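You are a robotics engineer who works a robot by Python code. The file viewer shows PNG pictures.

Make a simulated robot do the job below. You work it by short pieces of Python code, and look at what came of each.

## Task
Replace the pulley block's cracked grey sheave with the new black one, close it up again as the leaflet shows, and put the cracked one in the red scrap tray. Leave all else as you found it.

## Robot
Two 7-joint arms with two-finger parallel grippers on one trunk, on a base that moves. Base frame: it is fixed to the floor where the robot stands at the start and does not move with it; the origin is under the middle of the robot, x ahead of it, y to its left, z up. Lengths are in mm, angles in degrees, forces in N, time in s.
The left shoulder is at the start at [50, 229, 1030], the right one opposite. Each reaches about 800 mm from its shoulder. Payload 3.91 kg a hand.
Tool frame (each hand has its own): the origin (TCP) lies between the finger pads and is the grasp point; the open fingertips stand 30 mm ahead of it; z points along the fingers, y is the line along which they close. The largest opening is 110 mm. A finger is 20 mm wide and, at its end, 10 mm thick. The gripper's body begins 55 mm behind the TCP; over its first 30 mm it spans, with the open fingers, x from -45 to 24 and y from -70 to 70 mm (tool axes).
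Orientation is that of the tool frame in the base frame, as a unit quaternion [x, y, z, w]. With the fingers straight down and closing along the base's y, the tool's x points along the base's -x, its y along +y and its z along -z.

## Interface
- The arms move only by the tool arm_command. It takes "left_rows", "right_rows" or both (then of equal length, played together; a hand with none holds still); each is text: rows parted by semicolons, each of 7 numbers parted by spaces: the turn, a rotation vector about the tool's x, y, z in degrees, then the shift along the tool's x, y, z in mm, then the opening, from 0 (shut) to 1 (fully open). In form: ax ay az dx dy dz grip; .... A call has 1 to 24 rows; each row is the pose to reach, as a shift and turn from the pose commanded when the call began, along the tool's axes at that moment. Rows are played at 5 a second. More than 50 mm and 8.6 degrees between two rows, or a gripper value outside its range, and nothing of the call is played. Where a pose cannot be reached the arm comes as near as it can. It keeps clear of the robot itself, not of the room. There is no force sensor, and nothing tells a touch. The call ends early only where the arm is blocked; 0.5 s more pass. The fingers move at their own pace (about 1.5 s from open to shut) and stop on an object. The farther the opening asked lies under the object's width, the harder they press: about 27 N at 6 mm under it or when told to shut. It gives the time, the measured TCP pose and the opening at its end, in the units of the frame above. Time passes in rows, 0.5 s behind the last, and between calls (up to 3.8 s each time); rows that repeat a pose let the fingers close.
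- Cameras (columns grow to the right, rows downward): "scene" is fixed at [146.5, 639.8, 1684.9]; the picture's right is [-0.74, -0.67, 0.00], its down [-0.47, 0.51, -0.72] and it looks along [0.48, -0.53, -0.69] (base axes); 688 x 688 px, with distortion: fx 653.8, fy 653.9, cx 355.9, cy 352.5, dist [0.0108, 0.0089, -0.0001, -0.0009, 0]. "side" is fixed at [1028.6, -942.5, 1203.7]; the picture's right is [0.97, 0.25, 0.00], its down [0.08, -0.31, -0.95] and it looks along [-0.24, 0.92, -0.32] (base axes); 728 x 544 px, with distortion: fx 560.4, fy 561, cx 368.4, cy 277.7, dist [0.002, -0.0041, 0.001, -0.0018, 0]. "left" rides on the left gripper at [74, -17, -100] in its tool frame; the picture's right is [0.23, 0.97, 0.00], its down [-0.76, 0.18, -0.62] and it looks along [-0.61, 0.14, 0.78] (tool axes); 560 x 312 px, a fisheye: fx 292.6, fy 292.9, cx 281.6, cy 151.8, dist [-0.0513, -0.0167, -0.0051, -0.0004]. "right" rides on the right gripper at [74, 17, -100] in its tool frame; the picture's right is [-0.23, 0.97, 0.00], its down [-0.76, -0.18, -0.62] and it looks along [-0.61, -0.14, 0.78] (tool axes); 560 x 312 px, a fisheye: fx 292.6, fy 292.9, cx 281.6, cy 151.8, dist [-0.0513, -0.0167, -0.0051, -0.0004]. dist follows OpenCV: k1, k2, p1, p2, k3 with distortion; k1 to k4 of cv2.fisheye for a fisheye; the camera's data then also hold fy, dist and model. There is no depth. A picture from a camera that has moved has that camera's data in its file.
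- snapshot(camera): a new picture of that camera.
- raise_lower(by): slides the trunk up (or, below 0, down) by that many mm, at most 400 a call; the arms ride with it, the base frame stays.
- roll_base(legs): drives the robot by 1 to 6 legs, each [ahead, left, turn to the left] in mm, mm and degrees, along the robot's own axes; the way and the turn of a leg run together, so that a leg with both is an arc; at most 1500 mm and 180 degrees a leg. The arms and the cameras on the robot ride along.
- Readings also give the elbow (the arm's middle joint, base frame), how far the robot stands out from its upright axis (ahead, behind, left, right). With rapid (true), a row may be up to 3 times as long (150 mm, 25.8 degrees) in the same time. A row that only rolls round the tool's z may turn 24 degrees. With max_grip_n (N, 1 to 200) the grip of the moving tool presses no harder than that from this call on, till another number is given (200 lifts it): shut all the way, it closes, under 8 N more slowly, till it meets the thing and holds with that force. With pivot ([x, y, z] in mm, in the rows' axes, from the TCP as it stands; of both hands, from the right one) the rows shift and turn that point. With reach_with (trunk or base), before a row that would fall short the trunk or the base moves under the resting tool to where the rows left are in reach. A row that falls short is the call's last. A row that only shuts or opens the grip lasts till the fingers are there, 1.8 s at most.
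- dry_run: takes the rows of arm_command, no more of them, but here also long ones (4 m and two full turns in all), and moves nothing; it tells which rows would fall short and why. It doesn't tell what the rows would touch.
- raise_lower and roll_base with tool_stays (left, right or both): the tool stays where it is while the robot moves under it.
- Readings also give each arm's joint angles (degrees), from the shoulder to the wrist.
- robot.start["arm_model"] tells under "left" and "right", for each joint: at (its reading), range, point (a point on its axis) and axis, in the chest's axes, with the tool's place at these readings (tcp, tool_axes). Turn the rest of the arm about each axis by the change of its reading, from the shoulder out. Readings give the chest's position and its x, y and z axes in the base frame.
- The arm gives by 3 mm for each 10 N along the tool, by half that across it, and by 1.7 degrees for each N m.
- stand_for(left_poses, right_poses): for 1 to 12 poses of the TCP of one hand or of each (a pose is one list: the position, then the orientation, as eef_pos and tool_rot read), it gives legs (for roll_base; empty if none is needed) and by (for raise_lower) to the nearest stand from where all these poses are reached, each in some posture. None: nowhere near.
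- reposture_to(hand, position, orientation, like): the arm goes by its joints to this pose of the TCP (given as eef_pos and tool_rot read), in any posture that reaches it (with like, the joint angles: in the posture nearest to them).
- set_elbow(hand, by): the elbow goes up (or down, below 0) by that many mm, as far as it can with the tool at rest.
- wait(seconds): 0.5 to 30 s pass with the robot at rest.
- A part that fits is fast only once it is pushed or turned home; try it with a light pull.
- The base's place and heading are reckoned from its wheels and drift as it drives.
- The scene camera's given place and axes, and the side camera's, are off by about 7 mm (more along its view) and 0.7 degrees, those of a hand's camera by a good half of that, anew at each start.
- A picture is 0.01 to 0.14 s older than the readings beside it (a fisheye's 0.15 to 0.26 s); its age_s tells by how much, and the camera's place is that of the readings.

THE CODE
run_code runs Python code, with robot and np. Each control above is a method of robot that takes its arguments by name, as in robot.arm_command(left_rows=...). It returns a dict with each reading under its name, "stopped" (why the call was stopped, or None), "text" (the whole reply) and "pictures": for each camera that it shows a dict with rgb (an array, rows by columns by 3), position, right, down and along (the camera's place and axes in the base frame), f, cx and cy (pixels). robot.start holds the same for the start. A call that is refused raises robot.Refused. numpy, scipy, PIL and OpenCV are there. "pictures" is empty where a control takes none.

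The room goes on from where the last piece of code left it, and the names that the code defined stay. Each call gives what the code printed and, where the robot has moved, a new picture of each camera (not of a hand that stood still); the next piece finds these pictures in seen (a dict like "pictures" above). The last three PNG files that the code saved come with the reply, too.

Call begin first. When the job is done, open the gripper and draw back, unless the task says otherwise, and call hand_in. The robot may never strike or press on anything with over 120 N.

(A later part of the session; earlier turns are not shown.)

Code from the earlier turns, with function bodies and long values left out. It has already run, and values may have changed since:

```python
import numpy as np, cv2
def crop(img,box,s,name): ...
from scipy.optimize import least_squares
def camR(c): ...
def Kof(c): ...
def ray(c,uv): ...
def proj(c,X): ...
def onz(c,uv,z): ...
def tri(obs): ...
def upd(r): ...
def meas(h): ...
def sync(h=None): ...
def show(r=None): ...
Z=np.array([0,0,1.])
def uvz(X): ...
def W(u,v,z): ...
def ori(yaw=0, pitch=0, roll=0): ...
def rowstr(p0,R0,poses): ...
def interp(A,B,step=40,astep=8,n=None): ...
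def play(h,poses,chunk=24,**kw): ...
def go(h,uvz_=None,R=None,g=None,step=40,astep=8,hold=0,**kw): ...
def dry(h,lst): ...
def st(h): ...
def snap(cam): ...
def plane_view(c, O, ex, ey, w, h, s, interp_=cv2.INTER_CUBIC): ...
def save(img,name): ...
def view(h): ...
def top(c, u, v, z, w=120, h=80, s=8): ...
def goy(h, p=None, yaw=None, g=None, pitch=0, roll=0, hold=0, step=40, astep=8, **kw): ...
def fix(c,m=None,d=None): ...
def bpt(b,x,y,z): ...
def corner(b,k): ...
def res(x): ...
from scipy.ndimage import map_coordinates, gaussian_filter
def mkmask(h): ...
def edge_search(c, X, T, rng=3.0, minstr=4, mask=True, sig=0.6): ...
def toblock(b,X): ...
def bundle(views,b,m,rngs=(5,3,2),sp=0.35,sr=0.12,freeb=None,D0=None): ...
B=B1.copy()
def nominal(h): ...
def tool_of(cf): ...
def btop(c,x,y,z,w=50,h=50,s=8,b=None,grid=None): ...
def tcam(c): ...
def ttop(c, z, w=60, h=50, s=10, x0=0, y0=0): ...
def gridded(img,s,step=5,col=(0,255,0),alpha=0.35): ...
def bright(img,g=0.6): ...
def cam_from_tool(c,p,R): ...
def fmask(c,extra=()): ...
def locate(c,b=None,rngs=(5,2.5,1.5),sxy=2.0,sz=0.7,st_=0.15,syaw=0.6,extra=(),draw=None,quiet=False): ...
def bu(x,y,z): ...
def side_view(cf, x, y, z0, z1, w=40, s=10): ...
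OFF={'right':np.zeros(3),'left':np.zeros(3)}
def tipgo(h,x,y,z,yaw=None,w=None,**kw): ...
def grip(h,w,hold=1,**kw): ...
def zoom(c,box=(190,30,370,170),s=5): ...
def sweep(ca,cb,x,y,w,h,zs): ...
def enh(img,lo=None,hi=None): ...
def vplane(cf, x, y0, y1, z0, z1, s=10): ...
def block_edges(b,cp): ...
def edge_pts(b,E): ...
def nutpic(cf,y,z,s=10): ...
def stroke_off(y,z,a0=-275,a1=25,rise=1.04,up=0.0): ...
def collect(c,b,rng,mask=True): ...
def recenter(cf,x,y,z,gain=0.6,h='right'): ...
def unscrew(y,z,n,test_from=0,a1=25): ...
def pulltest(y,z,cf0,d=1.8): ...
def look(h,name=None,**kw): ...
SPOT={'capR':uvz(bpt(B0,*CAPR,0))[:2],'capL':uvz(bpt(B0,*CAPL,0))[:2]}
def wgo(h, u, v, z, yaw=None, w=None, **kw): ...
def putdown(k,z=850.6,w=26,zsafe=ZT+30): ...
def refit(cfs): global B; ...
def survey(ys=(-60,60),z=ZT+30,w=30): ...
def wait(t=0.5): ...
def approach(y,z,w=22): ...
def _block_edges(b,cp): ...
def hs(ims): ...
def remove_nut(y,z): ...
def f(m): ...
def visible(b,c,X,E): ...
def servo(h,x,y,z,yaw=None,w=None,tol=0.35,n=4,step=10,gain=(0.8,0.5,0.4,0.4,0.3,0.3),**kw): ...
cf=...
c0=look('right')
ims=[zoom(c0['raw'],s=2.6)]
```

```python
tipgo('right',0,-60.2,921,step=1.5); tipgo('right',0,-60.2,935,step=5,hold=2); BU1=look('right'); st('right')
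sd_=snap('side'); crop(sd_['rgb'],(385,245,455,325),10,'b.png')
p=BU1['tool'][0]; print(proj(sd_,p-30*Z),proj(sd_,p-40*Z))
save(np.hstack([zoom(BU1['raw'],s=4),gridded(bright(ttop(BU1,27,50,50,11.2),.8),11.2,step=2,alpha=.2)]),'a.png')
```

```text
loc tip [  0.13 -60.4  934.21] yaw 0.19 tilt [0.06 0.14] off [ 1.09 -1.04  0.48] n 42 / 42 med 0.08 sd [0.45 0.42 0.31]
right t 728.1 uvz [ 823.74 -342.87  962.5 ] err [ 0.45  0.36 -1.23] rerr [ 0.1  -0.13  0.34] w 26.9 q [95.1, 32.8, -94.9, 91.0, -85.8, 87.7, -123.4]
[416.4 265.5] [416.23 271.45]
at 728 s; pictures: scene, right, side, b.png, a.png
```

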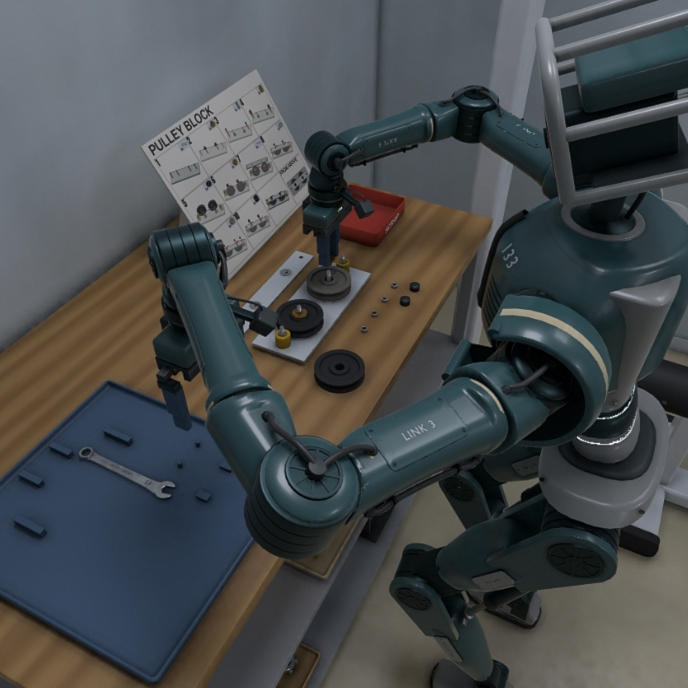

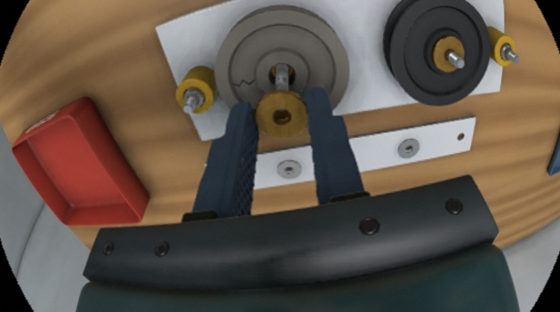

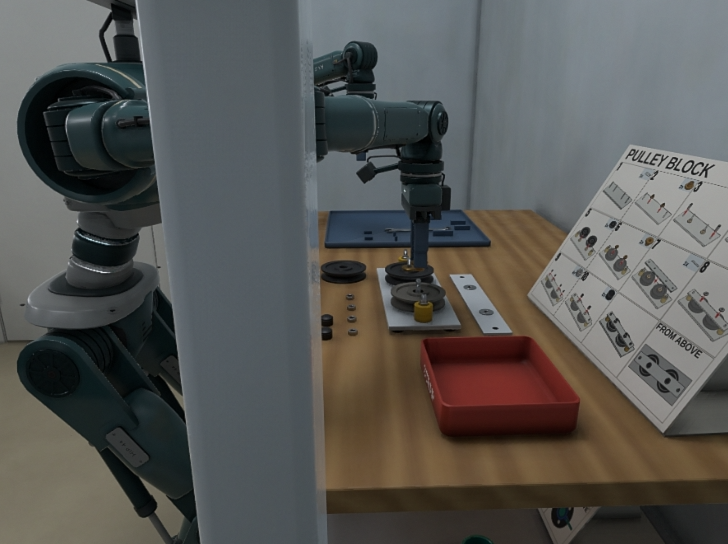

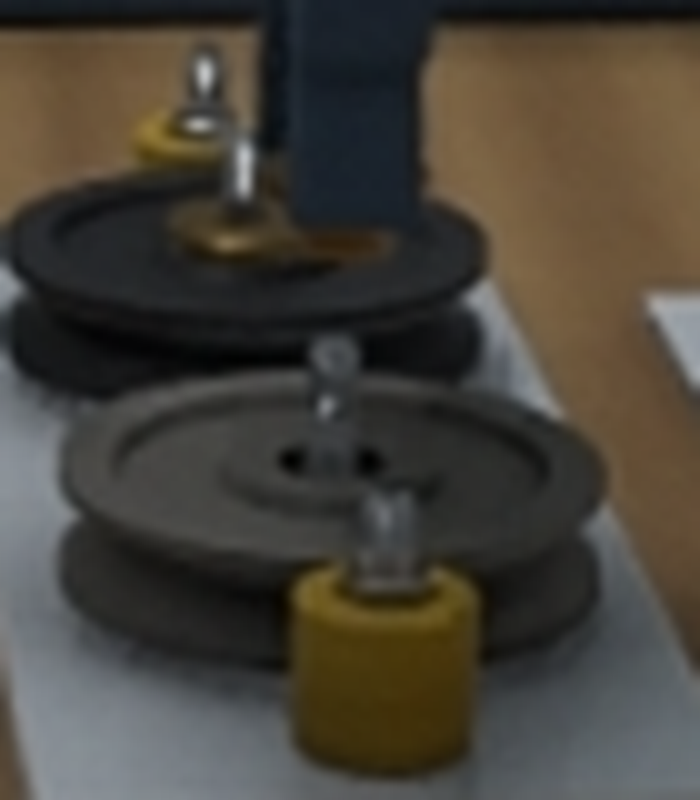

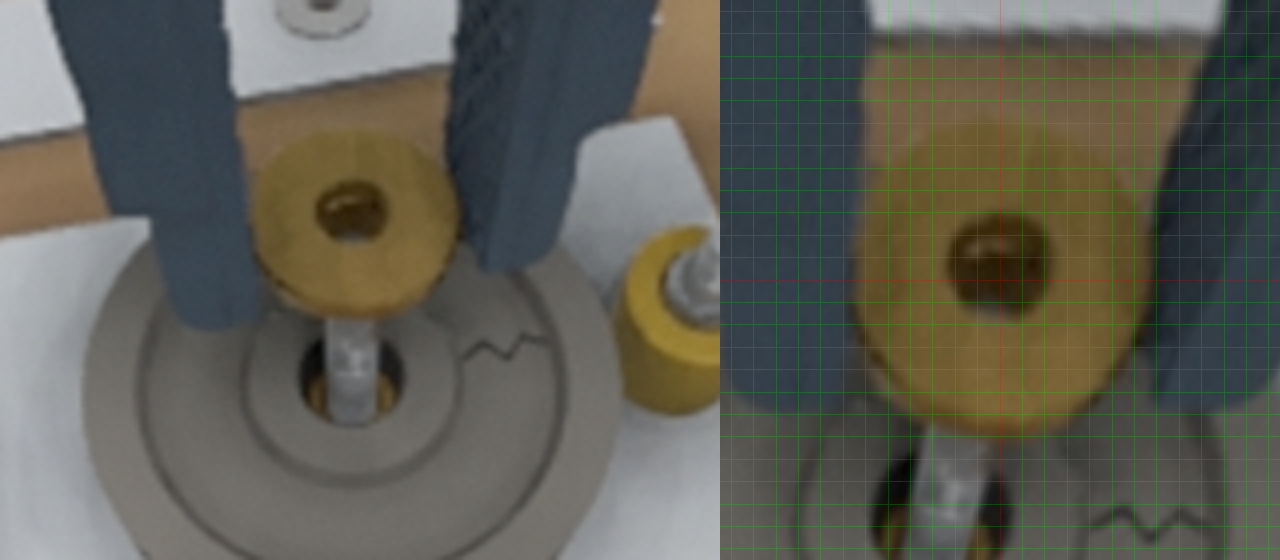

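```python
SPOT['bush']=np.array([670.,-315.])
def imshift(c0,c1):
    # vertical motion of the camera between two pictures of the bench, from a scale fit of rectified views
    best=[]
    p=uvz(c0['cmd'][0]); mk=(fmask(c0)*255)
    A=cv2.GaussianBlur(cv2.cvtColor(np.ascontiguousarray(c0['rgb']),cv2.COLOR_RGB2GRAY).astype(np.float32),(0,0),0.8)
    Bm=cv2.GaussianBlur(cv2.cvtColor(np.ascontiguousarray(c1['rgb']),cv2.COLOR_RGB2GRAY).astype(np.float32),(0,0),0.8)
    A=A-cv2.GaussianBlur(A,(0,0),6); Bm=Bm-cv2.GaussianBlur(Bm,(0,0),6)
    mk=cv2.erode(mk,np.ones((15,15),np.uint8)); mk[70:170,235:330]=0
    g=np.hypot(*np.gradient(A)); ys,xs=np.nonzero((mk>0)&(g>1.0)); k=np.random.RandomState(0).permutation(len(xs))[:3000]; xs,ys=xs[k],ys[k]
    cf=cam_from_tool(c0,*c0['cmd']); d=ray(cf,np.c_[xs,ys].astype(float)); ok=d[:,2]<-0.45; xs,ys=xs[ok],ys[ok]
    X=onz(cf,np.c_[xs,ys].astype(float),853); ok=uvz(X)[:,0]>615; X,xs,ys=X[ok],xs[ok],ys[ok]
    def res(t):
        uv=proj(cf,X-t); return map_coordinates(Bm,[uv[:,1],uv[:,0]],order=1)-A[ys,xs]
    s=least_squares(res,c1['cmd'][0]-c0['cmd'][0],loss='soft_l1',f_scale=2,diff_step=None,x_scale=1)
    return uvz(s.x)
def feel(u,v,z0,z1,dz=1.2,h='right'):
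    wgo(h,u,v,z0,step=3,hold=3); c0=view(h); z=z0; stuck=0
    while z>z1:
        z-=dz; wgo(h,u,v,z,step=2,hold=2); c1=view(h); t=imshift(c0,c1); print('z %.1f'%z,'moved',t,'read %.1f'%(meas(h)[0][2]-30)); c0=c1
        if t[2]>-0.35*dz: return z
    return z
wgo('right',*SPOT['bush'],935,0,step=25); wgo('right',*SPOT['bush'],872,step=12,hold=2)
zc=feel(*SPOT['bush'],864,851,1.5)
```

```text
z 862.5 moved [ 1.09  0.29 -1.05] read 863.3
z 861.0 moved [-0.09 -0.02 -2.28] read 861.2
z 859.5 moved [-0.43  1.1  -1.63] read 860.9
z 858.0 moved [-0.17 -0.48 -0.35] read 860.5
at 736 s; pictures: scene, right, side
```

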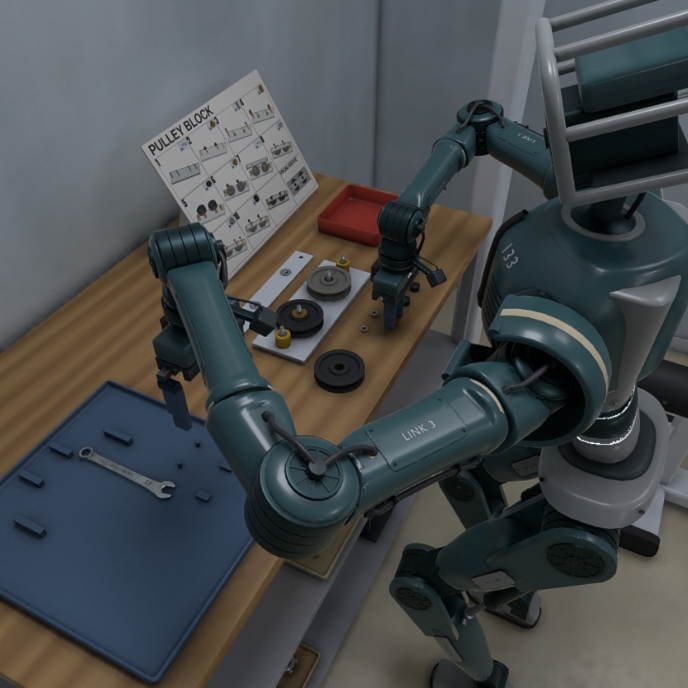

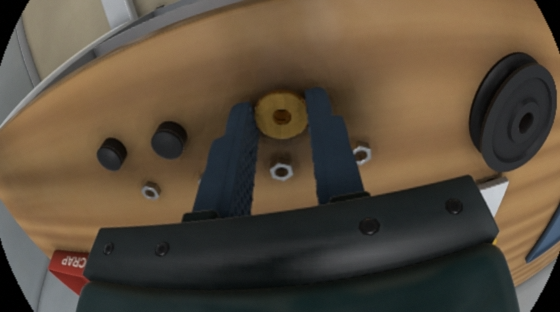

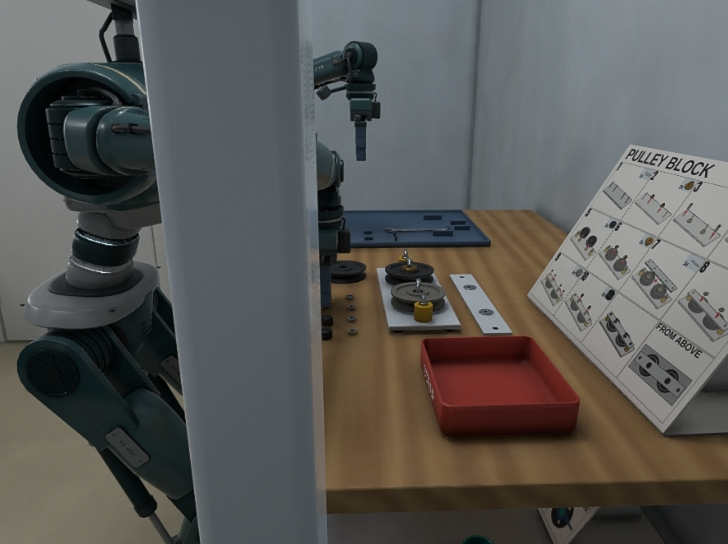

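```python
wgo('right',*SPOT['bush'],859.2,step=1,hold=1); grip('right',42,hold=2); wgo('right',*SPOT['bush'],880,step=6,hold=2); cb_=view('right'); save(zoom(cb_,s=4),'b.png')
wgo('right',*SPOT['bush'],940,step=20); wgo('right',840,-590,950,0,w=110,hold=4); T0=view('right'); st('right')
wgo('right',860,-590,950,-90,hold=4); T1=view('right'); st('right')
save(np.hstack([gridded(bright(top(fix(c),880,-590,888,240,240,2.8),.8),2.8,10,alpha=.2) for c in (T0,T1)]),'a.png')
```

```text
right t 742.6 uvz [ 839.58 -589.74  980.9 ] err [-0.42  0.26  0.9 ] rerr [-0.08  0.24  0.18] w 109.4 q [95.1, 57.9, -92.5, 80.6, -87.6, 92.4, -157.6]
right t 745.9 uvz [ 858.78 -589.69  980.1 ] err [-1.22  0.31  0.1 ] rerr [0.   0.   0.01] w 109.4 q [98.2, 54.3, -97.0, 74.9, -85.3, 91.0, -69.7]
at 746 s; pictures: scene, right, side, b.png, a.png
```

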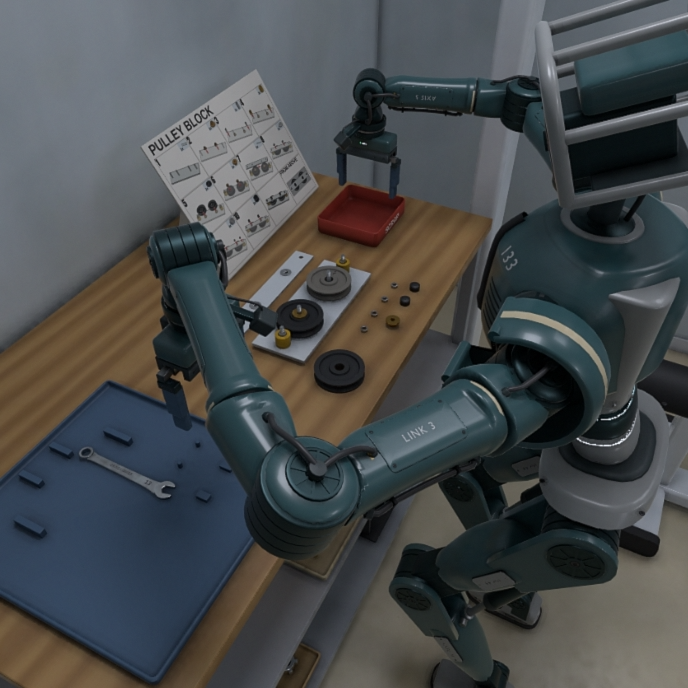

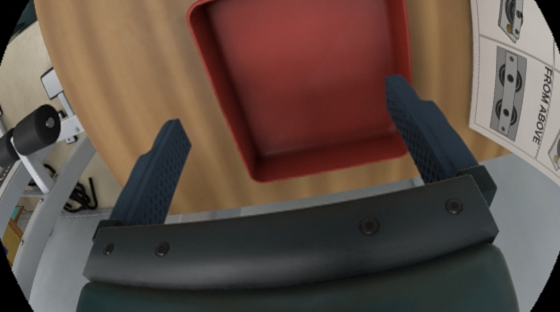

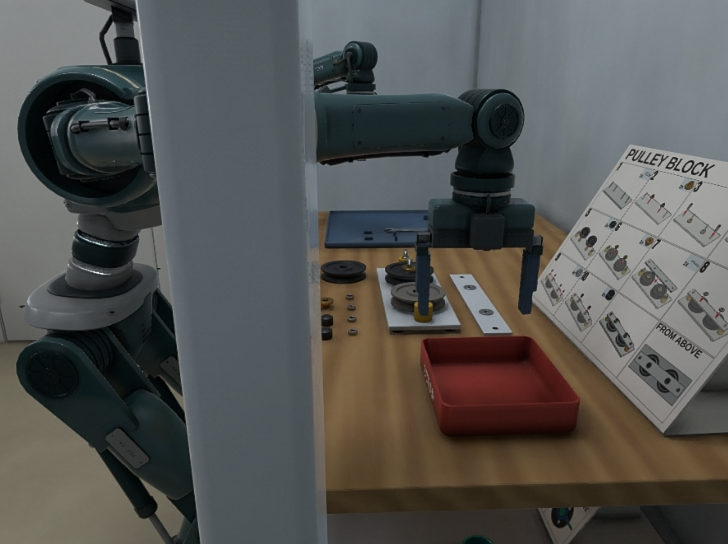

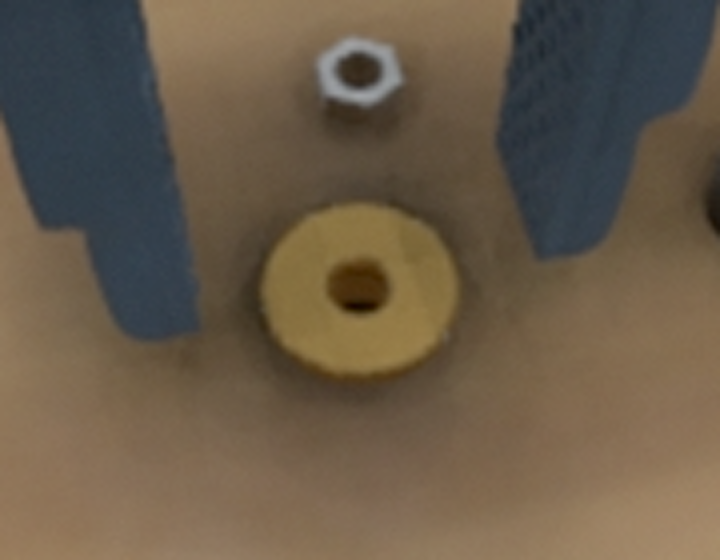

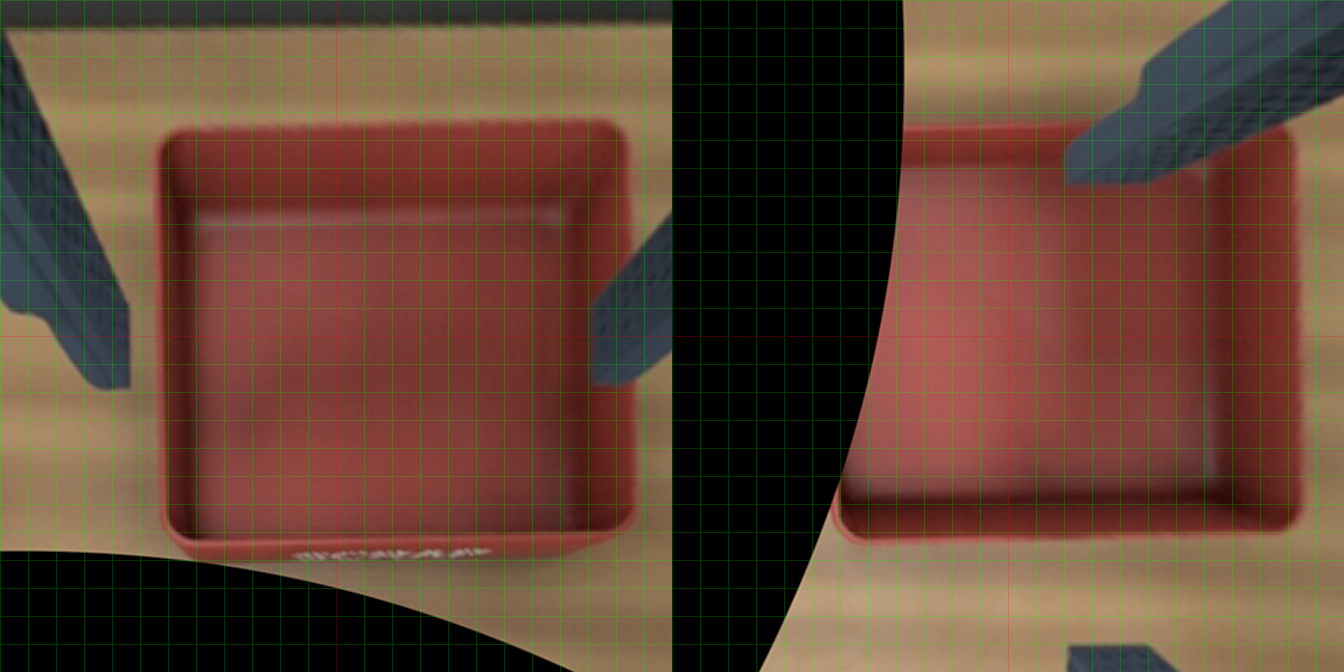

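```python
SPOT['scrap']=np.array([881.5,-611.])
tipgo('right',0,-60,945,0,w=110,hold=2); cf=servo('right',0,-60,920,n=3,tol=0.5)
goy('right',None,B[2]-90,hold=2)
tipgo('right',0,-60,895,step=8,hold=2); c0=look('right')
tipgo('right',0,-60,866,step=6,hold=2); c1=look('right'); st('right')
save(np.hstack([gridded(bright(ttop(c,30+c['tip'][2]-887.7,130,110,5),.8),5,5,alpha=.2) for c in (c0,c1)]),'a.png')
```

```text
loc tip [ -0.84 -59.72 920.75] yaw 0.16 tilt [-0.01  0.11] off [ 0.14 -0.57  2.02] n 43 / 43 med 0.11 sd [0.46 0.39 0.33]
  loc tip [ -0.29 -60.53 919.24] yaw 0.08 tilt [0.   0.05] off [ 0.02 -1.13  1.11] n 42 / 42 med 0.05 sd [0.45 0.38 0.32]
  loc tip [ -0.34 -60.58 919.32] yaw 0.07 tilt [-0.    0.04] off [-0.17 -1.44  0.81] n 42 / 42 med 0.07 sd [0.45 0.38 0.32]
  loc tip [  0.22 -60.89 894.66] yaw -89.74 tilt [-0.13  0.04] off [ 0.47 -1.73  1.15] n 65 / 66 med 0.09 sd [0.23 0.36 0.17]
  loc tip [ -0.11 -58.78 866.4 ] yaw -89.73 tilt [-0.13  0.07] off [0.1  0.35 1.9 ] n 40 / 40 med 0.05 sd [0.62 1.91 0.14]
right t 755.6 uvz [ 824.23 -342.29  895.7 ] err [0.13 0.7  1.19] rerr [0.11 0.23 0.32] w 109.4 q [89.9, 31.8, -99.3, 89.8, -90.0, 80.7, -33.4]
at 756 s; pictures: scene, right, side, a.png
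```

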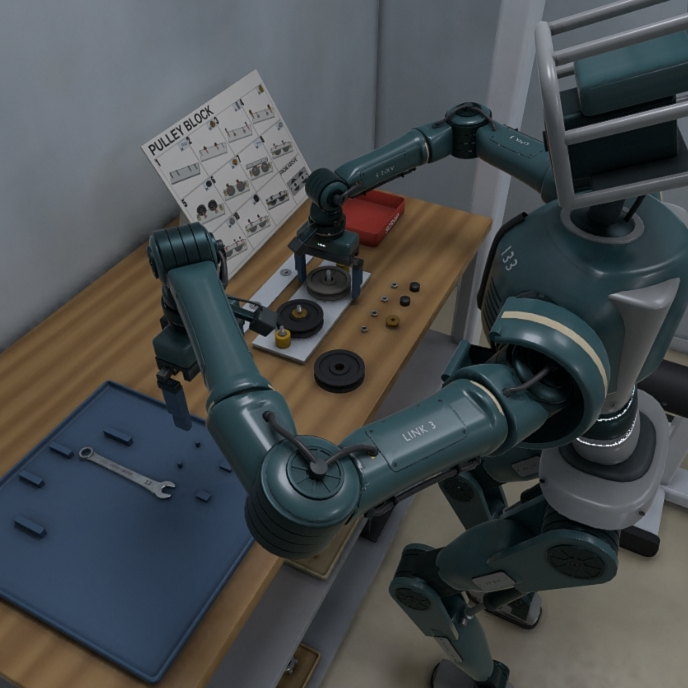

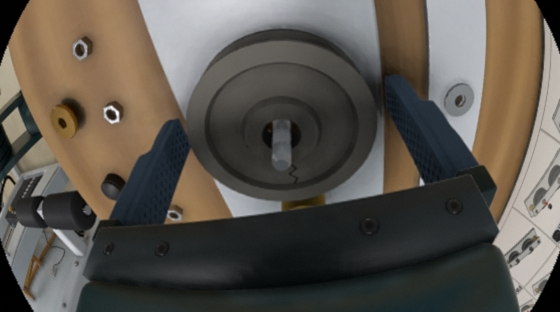

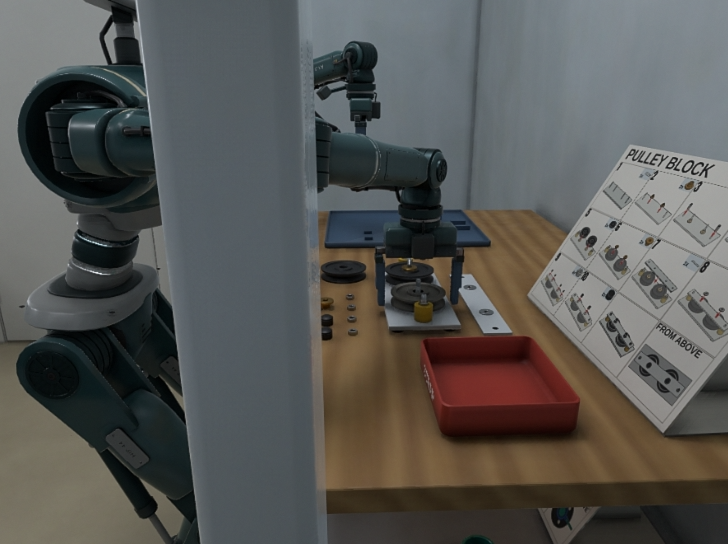

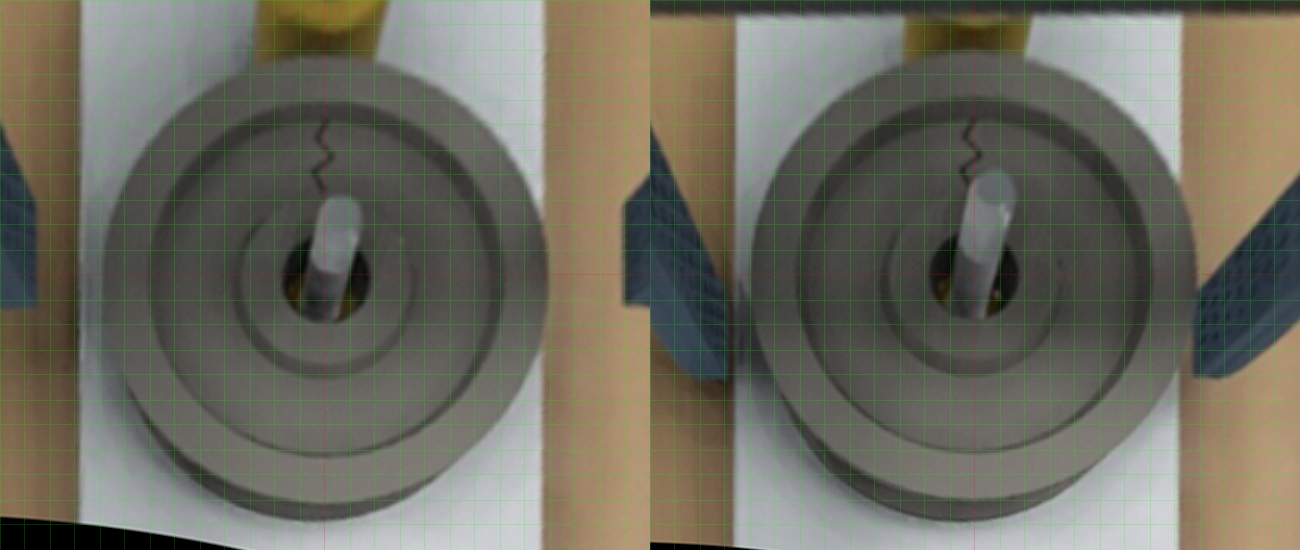

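```python
grip('right',0,hold=2); st('right'); SH0=look('right'); ims=[zoom(SH0['raw'],(230,80,340,190),3)]
for z in (871,880):
    tipgo('right',0,-60,z,step=1,hold=2); c1=look('right'); ims.append(zoom(c1['raw'],(230,80,340,190),3))
save(hs(ims),'a.png'); sd_=snap('side'); crop(sd_['rgb'],(375,255,465,335),9,'b.png')
```

```text
right t 756.8 uvz [ 824.2  -342.38  895.7 ] err [0.1  0.6  1.19] rerr [ 0.    0.   -0.09] w 89.4 q [89.9, 31.9, -99.2, 89.8, -90.0, 80.7, -33.0]
  loc tip [ -0.29 -58.83 865.58] yaw -90.13 tilt [-0.01  0.06] off [-0.14  0.3   1.07] n 33 / 33 med 0.06 sd [0.62 1.91 0.15]
  loc tip [  0.39 -58.86 869.7 ] yaw -90.05 tilt [0.   0.01] off [0.53 0.31 0.19] n 36 / 36 med 0.04 sd [0.62 1.91 0.15]
  loc tip [  0.17 -59.67 879.87] yaw -90.05 tilt [-0.    0.02] off [ 0.33 -0.51  1.37] n 44 / 46 med 0.06 sd [0.21 0.39 0.17]
at 761 s; pictures: scene, right, side, a.png, b.png
```

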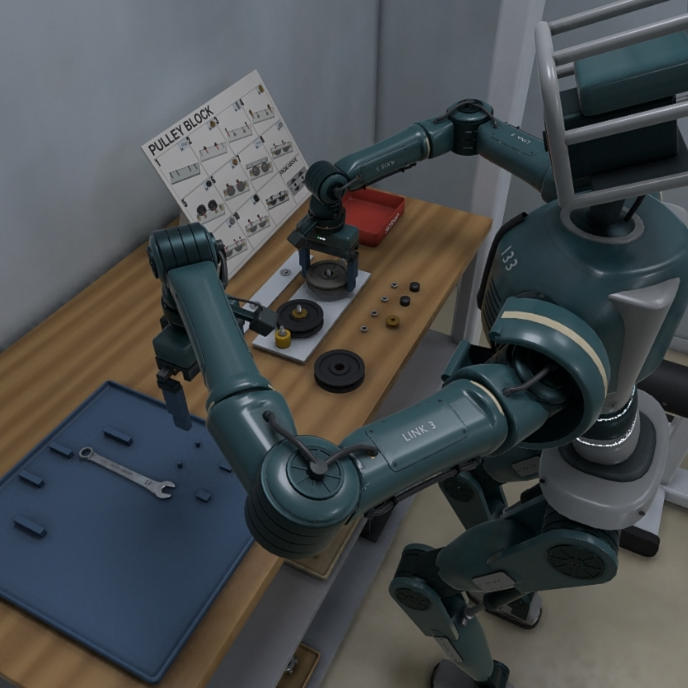

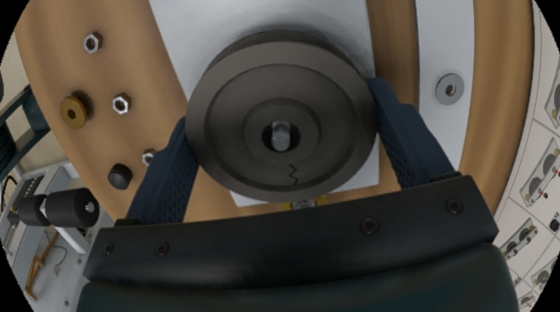

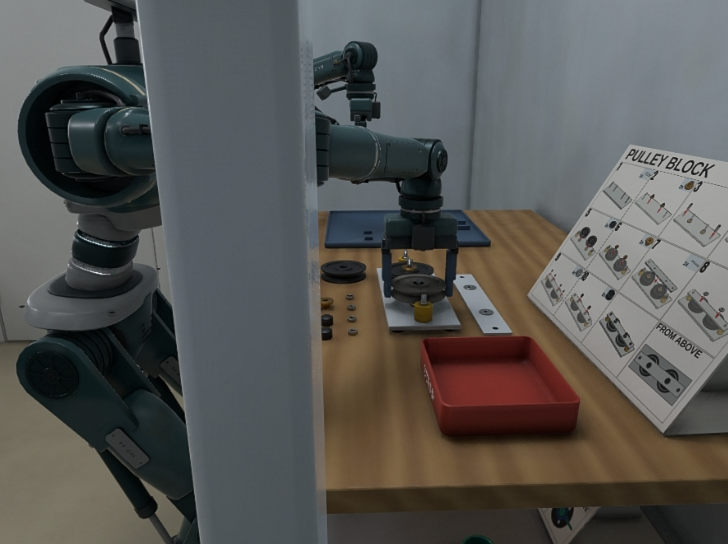

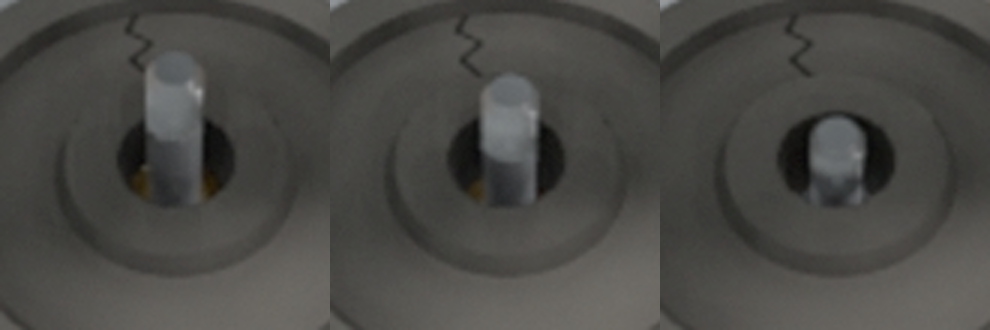

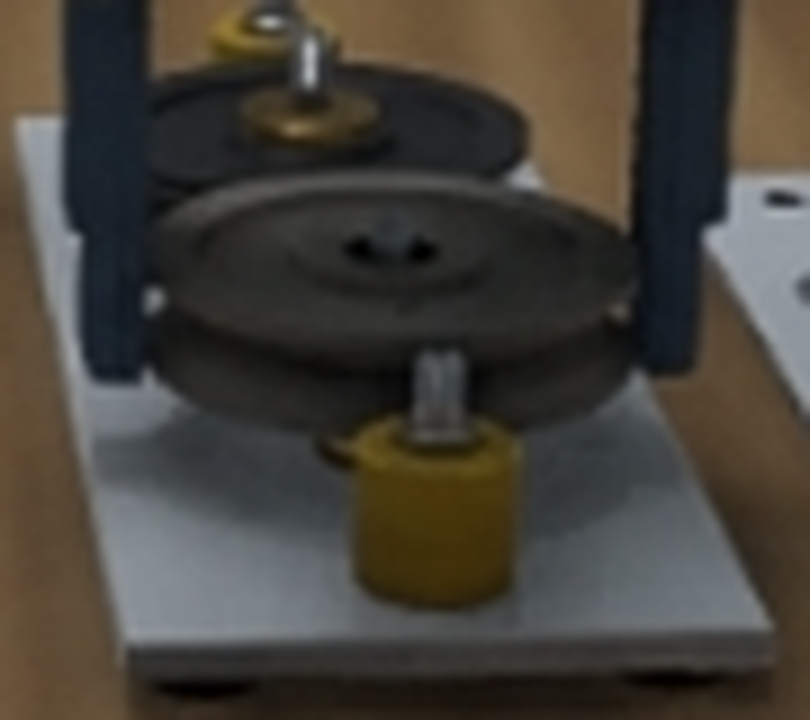

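```python
tipgo('right',0,-60,912,step=3); tipgo('right',0,-60,935,step=10,hold=1)
wgo('right',*SPOT['scrap'],935,-15,step=25,hold=2); st('right')
wgo('right',*SPOT['scrap'],895,step=12,hold=2); c=view('right')
save(gridded(bright(top(fix(c),881.5,-611,888,200,200,3),.8),3,10,alpha=.2),'a.png')
```

```text
right t 767.0 uvz [ 880.55 -610.22  965.6 ] err [-0.95  0.78  0.6 ] rerr [-0.25 -0.05 -0.01] w 89.4 q [93.7, 51.4, -93.7, 66.0, -87.8, 90.1, -150.4]
at 768 s; pictures: scene, right, side, a.png
```

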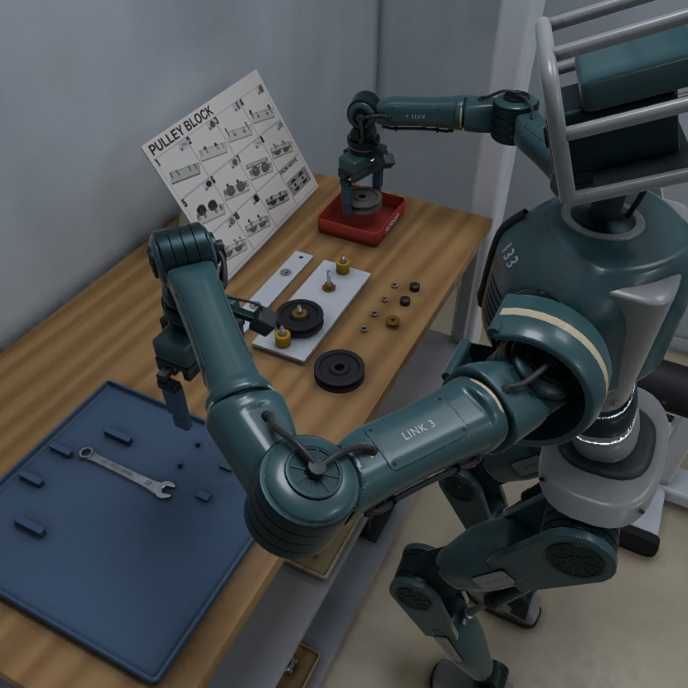

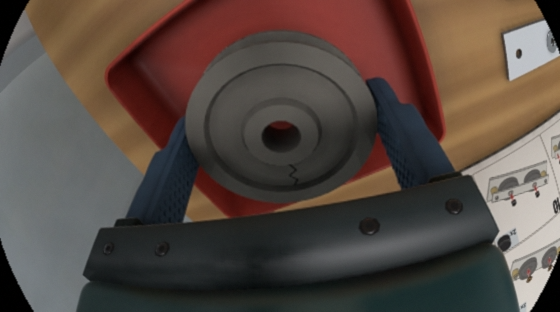

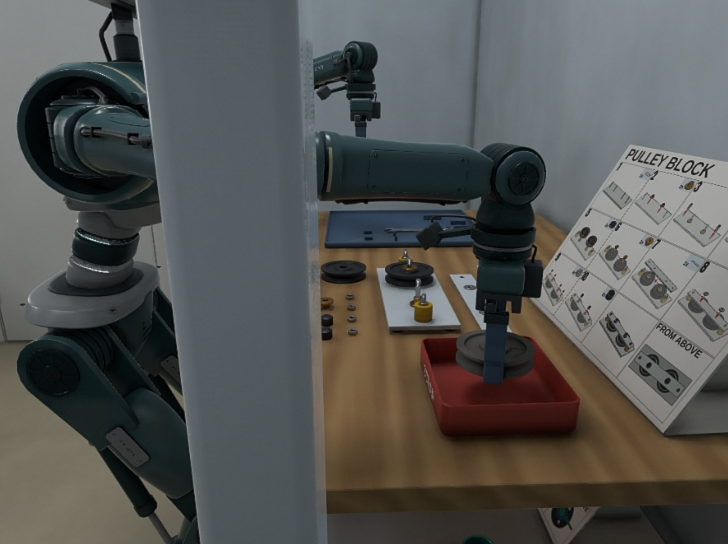

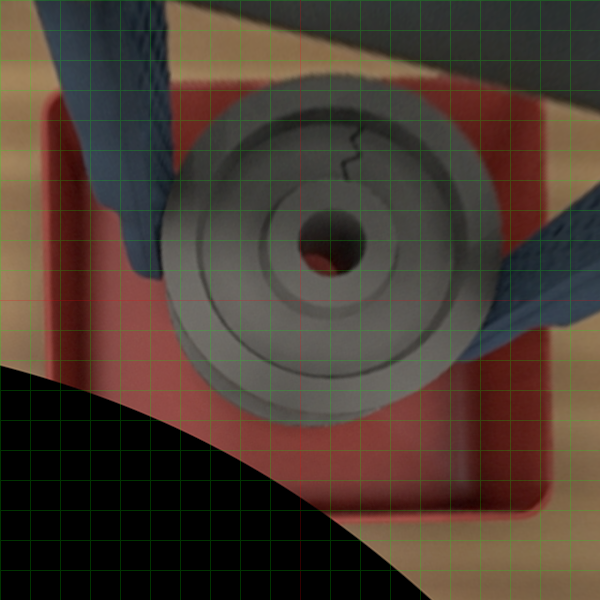

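```python
wgo('right',*SPOT['scrap'],860,step=8,hold=2); st('right')
for z in (856,854,852.5,851,849.5):
    wgo('right',*SPOT['scrap'],z,step=2,hold=2); st('right')
    if meas('right')[0][2]-30-z>2.6: break
wgo('right',*SPOT['scrap'],z+1,step=2,hold=1)
grip('right',102,hold=2); wgo('right',*SPOT['scrap'],900,step=10); wgo('right',870,-600,945,step=20,hold=2); st('right')
```

```text
right t 769.8 uvz [ 882.12 -611.62  892.2 ] err [ 0.62 -0.62  2.2 ] rerr [-0.25 -0.05 -0.01] w 89.4 q [85.7, 50.5, -94.6, 64.3, -89.2, 81.6, -151.1]
right t 770.7 uvz [ 881.27 -612.    887.9 ] err [-0.23 -1.    1.9 ] rerr [-0.25 -0.05 -0.01] w 89.4 q [85.2, 50.4, -94.7, 64.1, -89.3, 81.1, -151.2]
right t 771.4 uvz [ 882.21 -610.61  885.2 ] err [0.71 0.39 1.2 ] rerr [-0.25 -0.05 -0.01] w 89.4 q [85.0, 50.1, -94.7, 63.7, -89.3, 80.9, -151.3]
right t 772.1 uvz [ 883.03 -611.37  884.  ] err [ 1.53 -0.37  1.5 ] rerr [-0.25 -0.05 -0.01] w 89.4 q [84.9, 50.0, -94.7, 63.6, -89.3, 80.8, -151.3]
right t 772.8 uvz [ 882.58 -610.4   883.2 ] err [1.08 0.6  2.2 ] rerr [-0.06 -0.22 -0.12] w 89.4 q [84.8, 50.2, -94.6, 63.9, -89.3, 80.6, -151.1]
right t 773.5 uvz [ 882.49 -610.37  883.2 ] err [0.99 0.63 3.7 ] rerr [-0.06 -0.22 -0.12] w 89.4 q [84.7, 50.1, -94.6, 63.6, -89.2, 80.7, -151.3]
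right t 777.5 uvz [ 869.13 -599.12  976.3 ] err [-0.87  0.88  1.3 ] rerr [-0.06 -0.22 -0.12] w 102.4 q [94.0, 53.2, -92.9, 70.9, -87.9, 91.0, -147.1]
at 778 s; pictures: scene, right, side
```

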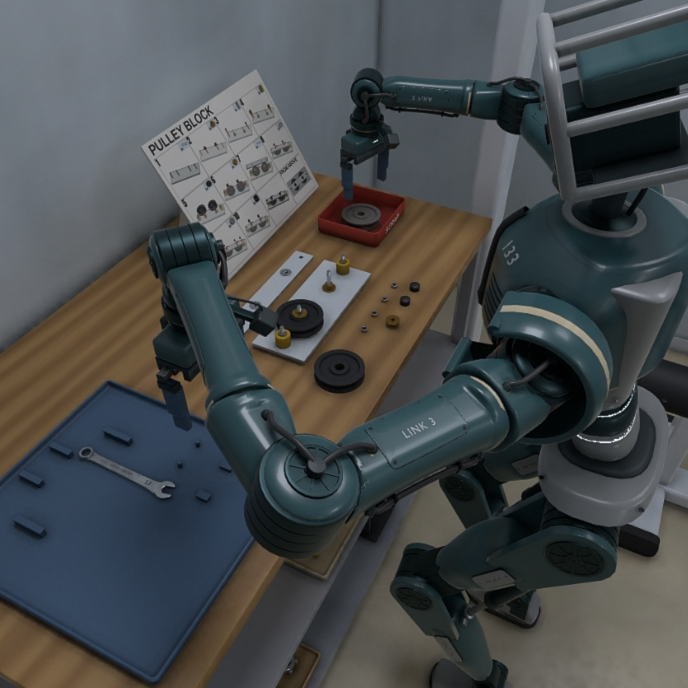

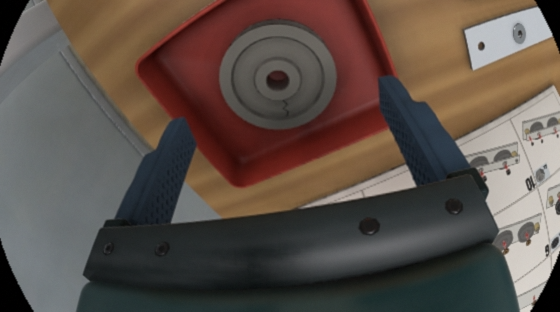

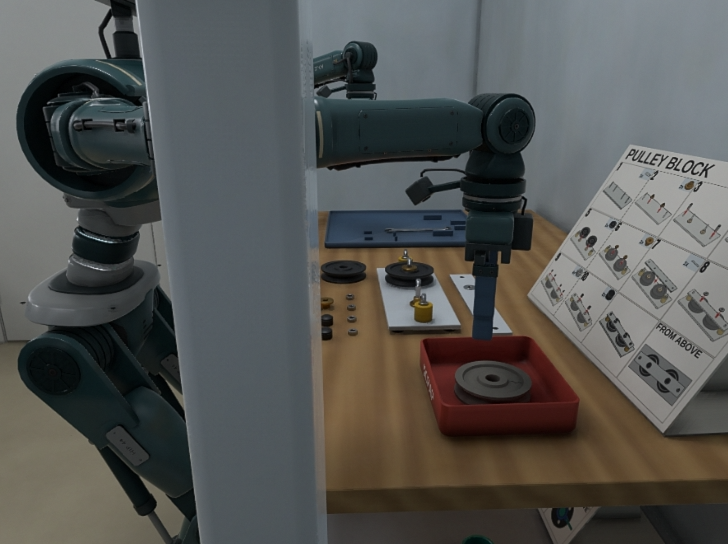

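```python
tipgo('right',0,-60,935,0,w=110,hold=4); K0=look('right')
tipgo('right',0,-60,915,-90,hold=4); K1=look('right')
save(np.vstack([np.hstack([gridded(bright(btop(c,0,-60,z,40,40,10),.8),10,step=2,alpha=.2) for z in (865,876,907.5)]) for c in (K0,K1)]),'a.png')
tipgo('right',0,-60,935); wgo('right',700,-150,935,0,step=30); wgo('right',700,-150,890,step=15,hold=4); c=view('right'); st('right')
save(gridded(bright(ttop(c,30+891-872.3,130,110,5),.7),5,5,alpha=.2),'b.png')
```

```text
loc tip [  0.17 -59.48 935.27] yaw -0.13 tilt [0.09 0.04] off [ 0.28 -0.33  1.77] n 50 / 50 med 0.08 sd [0.44 0.41 0.32]
  loc tip [  0.66 -60.14 914.23] yaw -89.84 tilt [-0.01 -0.07] off [ 0.83 -0.92  0.72] n 66 / 66 med 0.06 sd [0.27 0.38 0.19]
right t 788.1 uvz [ 698.77 -150.35  921.  ] err [-1.23 -0.35  1.  ] rerr [ 0.    0.   -0.17] w 110.0 q [88.5, 6.3, -94.7, 97.5, -92.2, 85.4, -88.6]
at 788 s; pictures: scene, right, side, a.png, b.png
```

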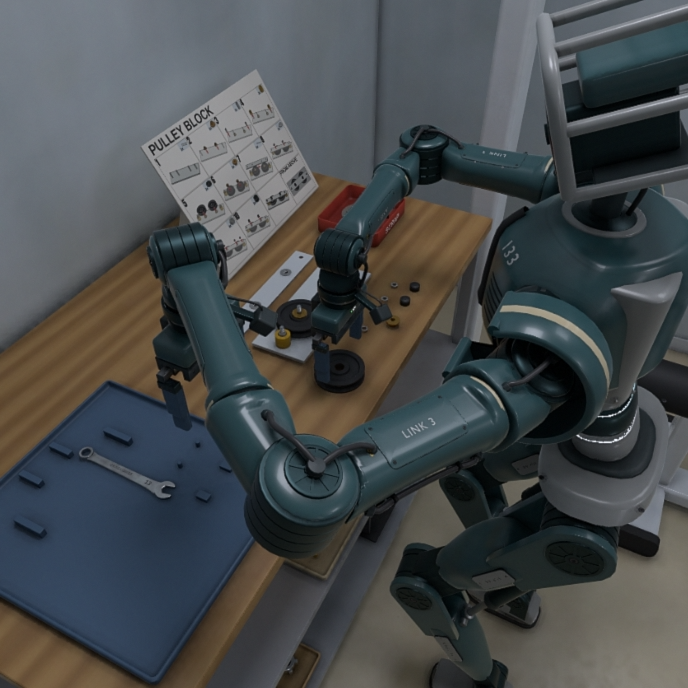

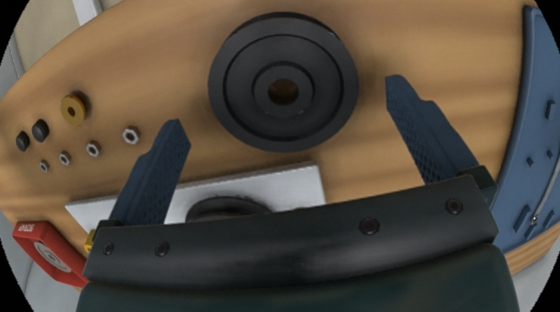

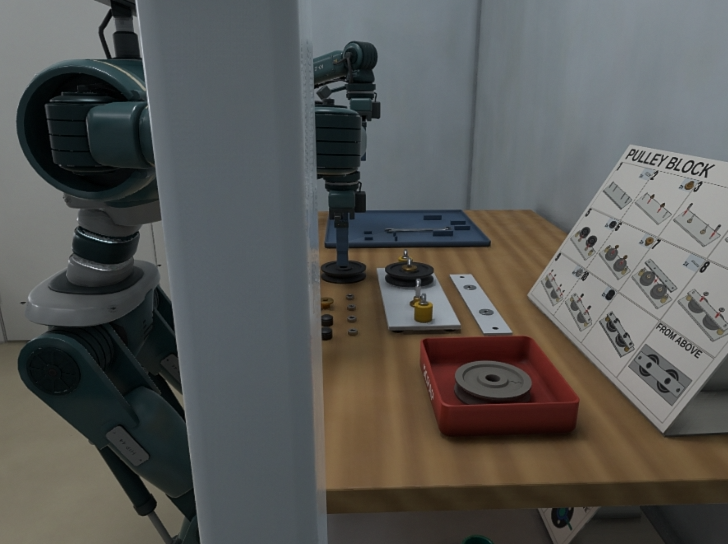

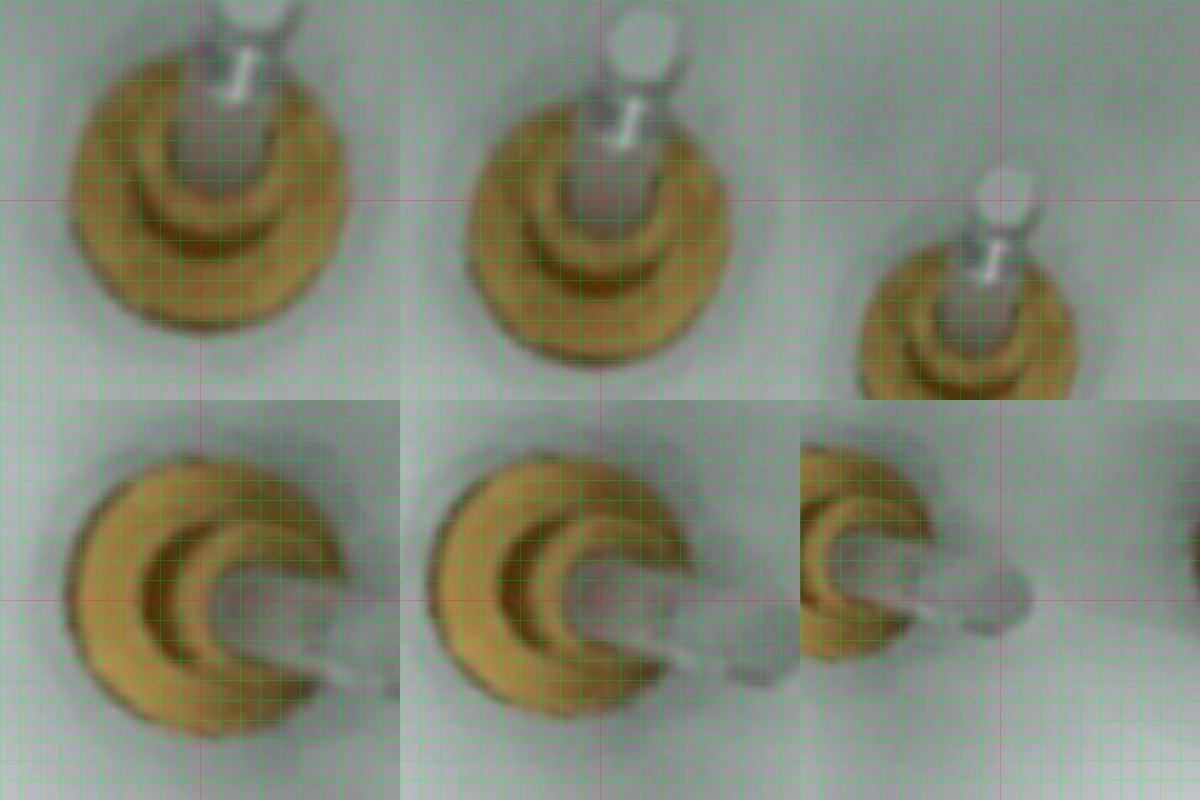

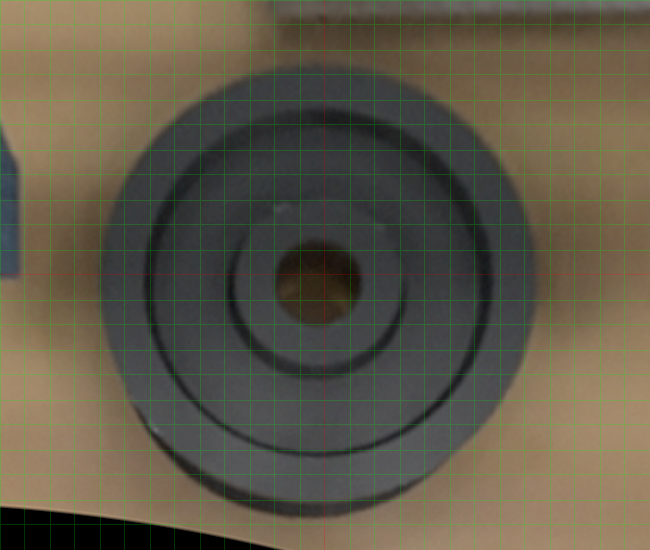

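```python
def circfit(cf,ctr,r,e1,e2,arcs,rngs=(4,2),free='xy',mask=None,minstr=2):
    # fit a circle (centre along e1,e2, optionally the radius or the normal shift) to edges; arcs in degrees from e1 toward e2
    th=np.radians(np.concatenate([np.arange(a0,a1,3.) for a0,a1 in arcs])); nn=np.cross(e1,e2); x=np.zeros(4)
    D_=np.cos(th)[:,None]*e1+np.sin(th)[:,None]*e2; T=-np.sin(th)[:,None]*e1+np.cos(th)[:,None]*e2
    pts=lambda x:ctr+x[0]*e1+x[1]*e2+x[3]*nn+(r+x[2])*D_
    wt=np.array([0.01,0.01,0.01 if 'r' in free else 100,0.01 if 'z' in free else 100])
    for rng in rngs:
        ok,uv,n=edge_search(cf,pts(x),T,rng,minstr=minstr,mask=False if mask is None else mask)
        s=least_squares(lambda x:np.r_[((proj(cf,pts(x)[ok])-uv[ok])*n[ok]).sum(1),x*wt],x,loss='cauchy',f_scale=0.4); x=s.x
    return ctr+x[0]*e1+x[1]*e2+x[3]*nn,r+x[2],(int(ok.sum()),len(ok),round(float(np.median(abs(s.fun[:-4]))),2))
EX,EY=np.array([1.,0,0]),np.array([0,1.,0])
wgo('right',699.2,-148.6,862,step=8,hold=2); wgo('right',699.2,-148.6,849.8,step=4,hold=3); st('right'); c=view('right')
print(circfit(tcam(c),np.array([0,0,8.5]),44.3,EX,EY,[(95,290)],free='r'))
grip('right',0,hold=2); st('right')
wgo('right',699.2,-148.6,860,step=3); wgo('right',699.2,-148.6,935,step=15,hold=3); c=view('right'); st('right')
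print(circfit(tcam(c),np.array([0,0,8.5]),44.3,EX,EY,[(120,250)],free='r'),circfit(tcam(SH0['raw']),np.array([0,0,8.5]),44.3,EX,EY,[(120,250)],free='r'))
save(np.hstack([gridded(bright(ttop(k,8.5,110,110,5.5),.6),5.5,5,alpha=.2) for k in (c,SH0['raw'])]),'a.png')
```

```text
right t 790.9 uvz [ 699.1 -146.8  882. ] err [-0.1  1.8  2.2] rerr [ 0.    0.   -0.17] w 110.0 q [84.8, 5.5, -98.2, 95.9, -96.1, 81.9, -88.7]
(array([ 1.35, -0.35,  8.5 ]), np.float64(43.53373561949202), (61, 65, 0.11))
right t 792.1 uvz [ 699.07 -146.9   882.1 ] err [-0.13  1.7   2.3 ] rerr [ 0.    0.   -0.17] w 88.9 q [84.8, 5.5, -98.2, 96.0, -96.1, 81.9, -88.7]
right t 794.9 uvz [ 698.46 -148.59  966.5 ] err [-0.74  0.01  1.5 ] rerr [ 0.    0.   -0.17] w 88.9 q [92.4, 6.1, -90.6, 97.8, -87.7, 89.3, -88.3]
(array([1.61, 0.4 , 8.5 ]), np.float64(43.62030286040689), (40, 44, 0.1)) (array([-0.96, -0.02,  8.5 ]), np.float64(44.66649996518162), (44, 44, 0.07))
at 795 s; pictures: scene, right, side, a.png
```

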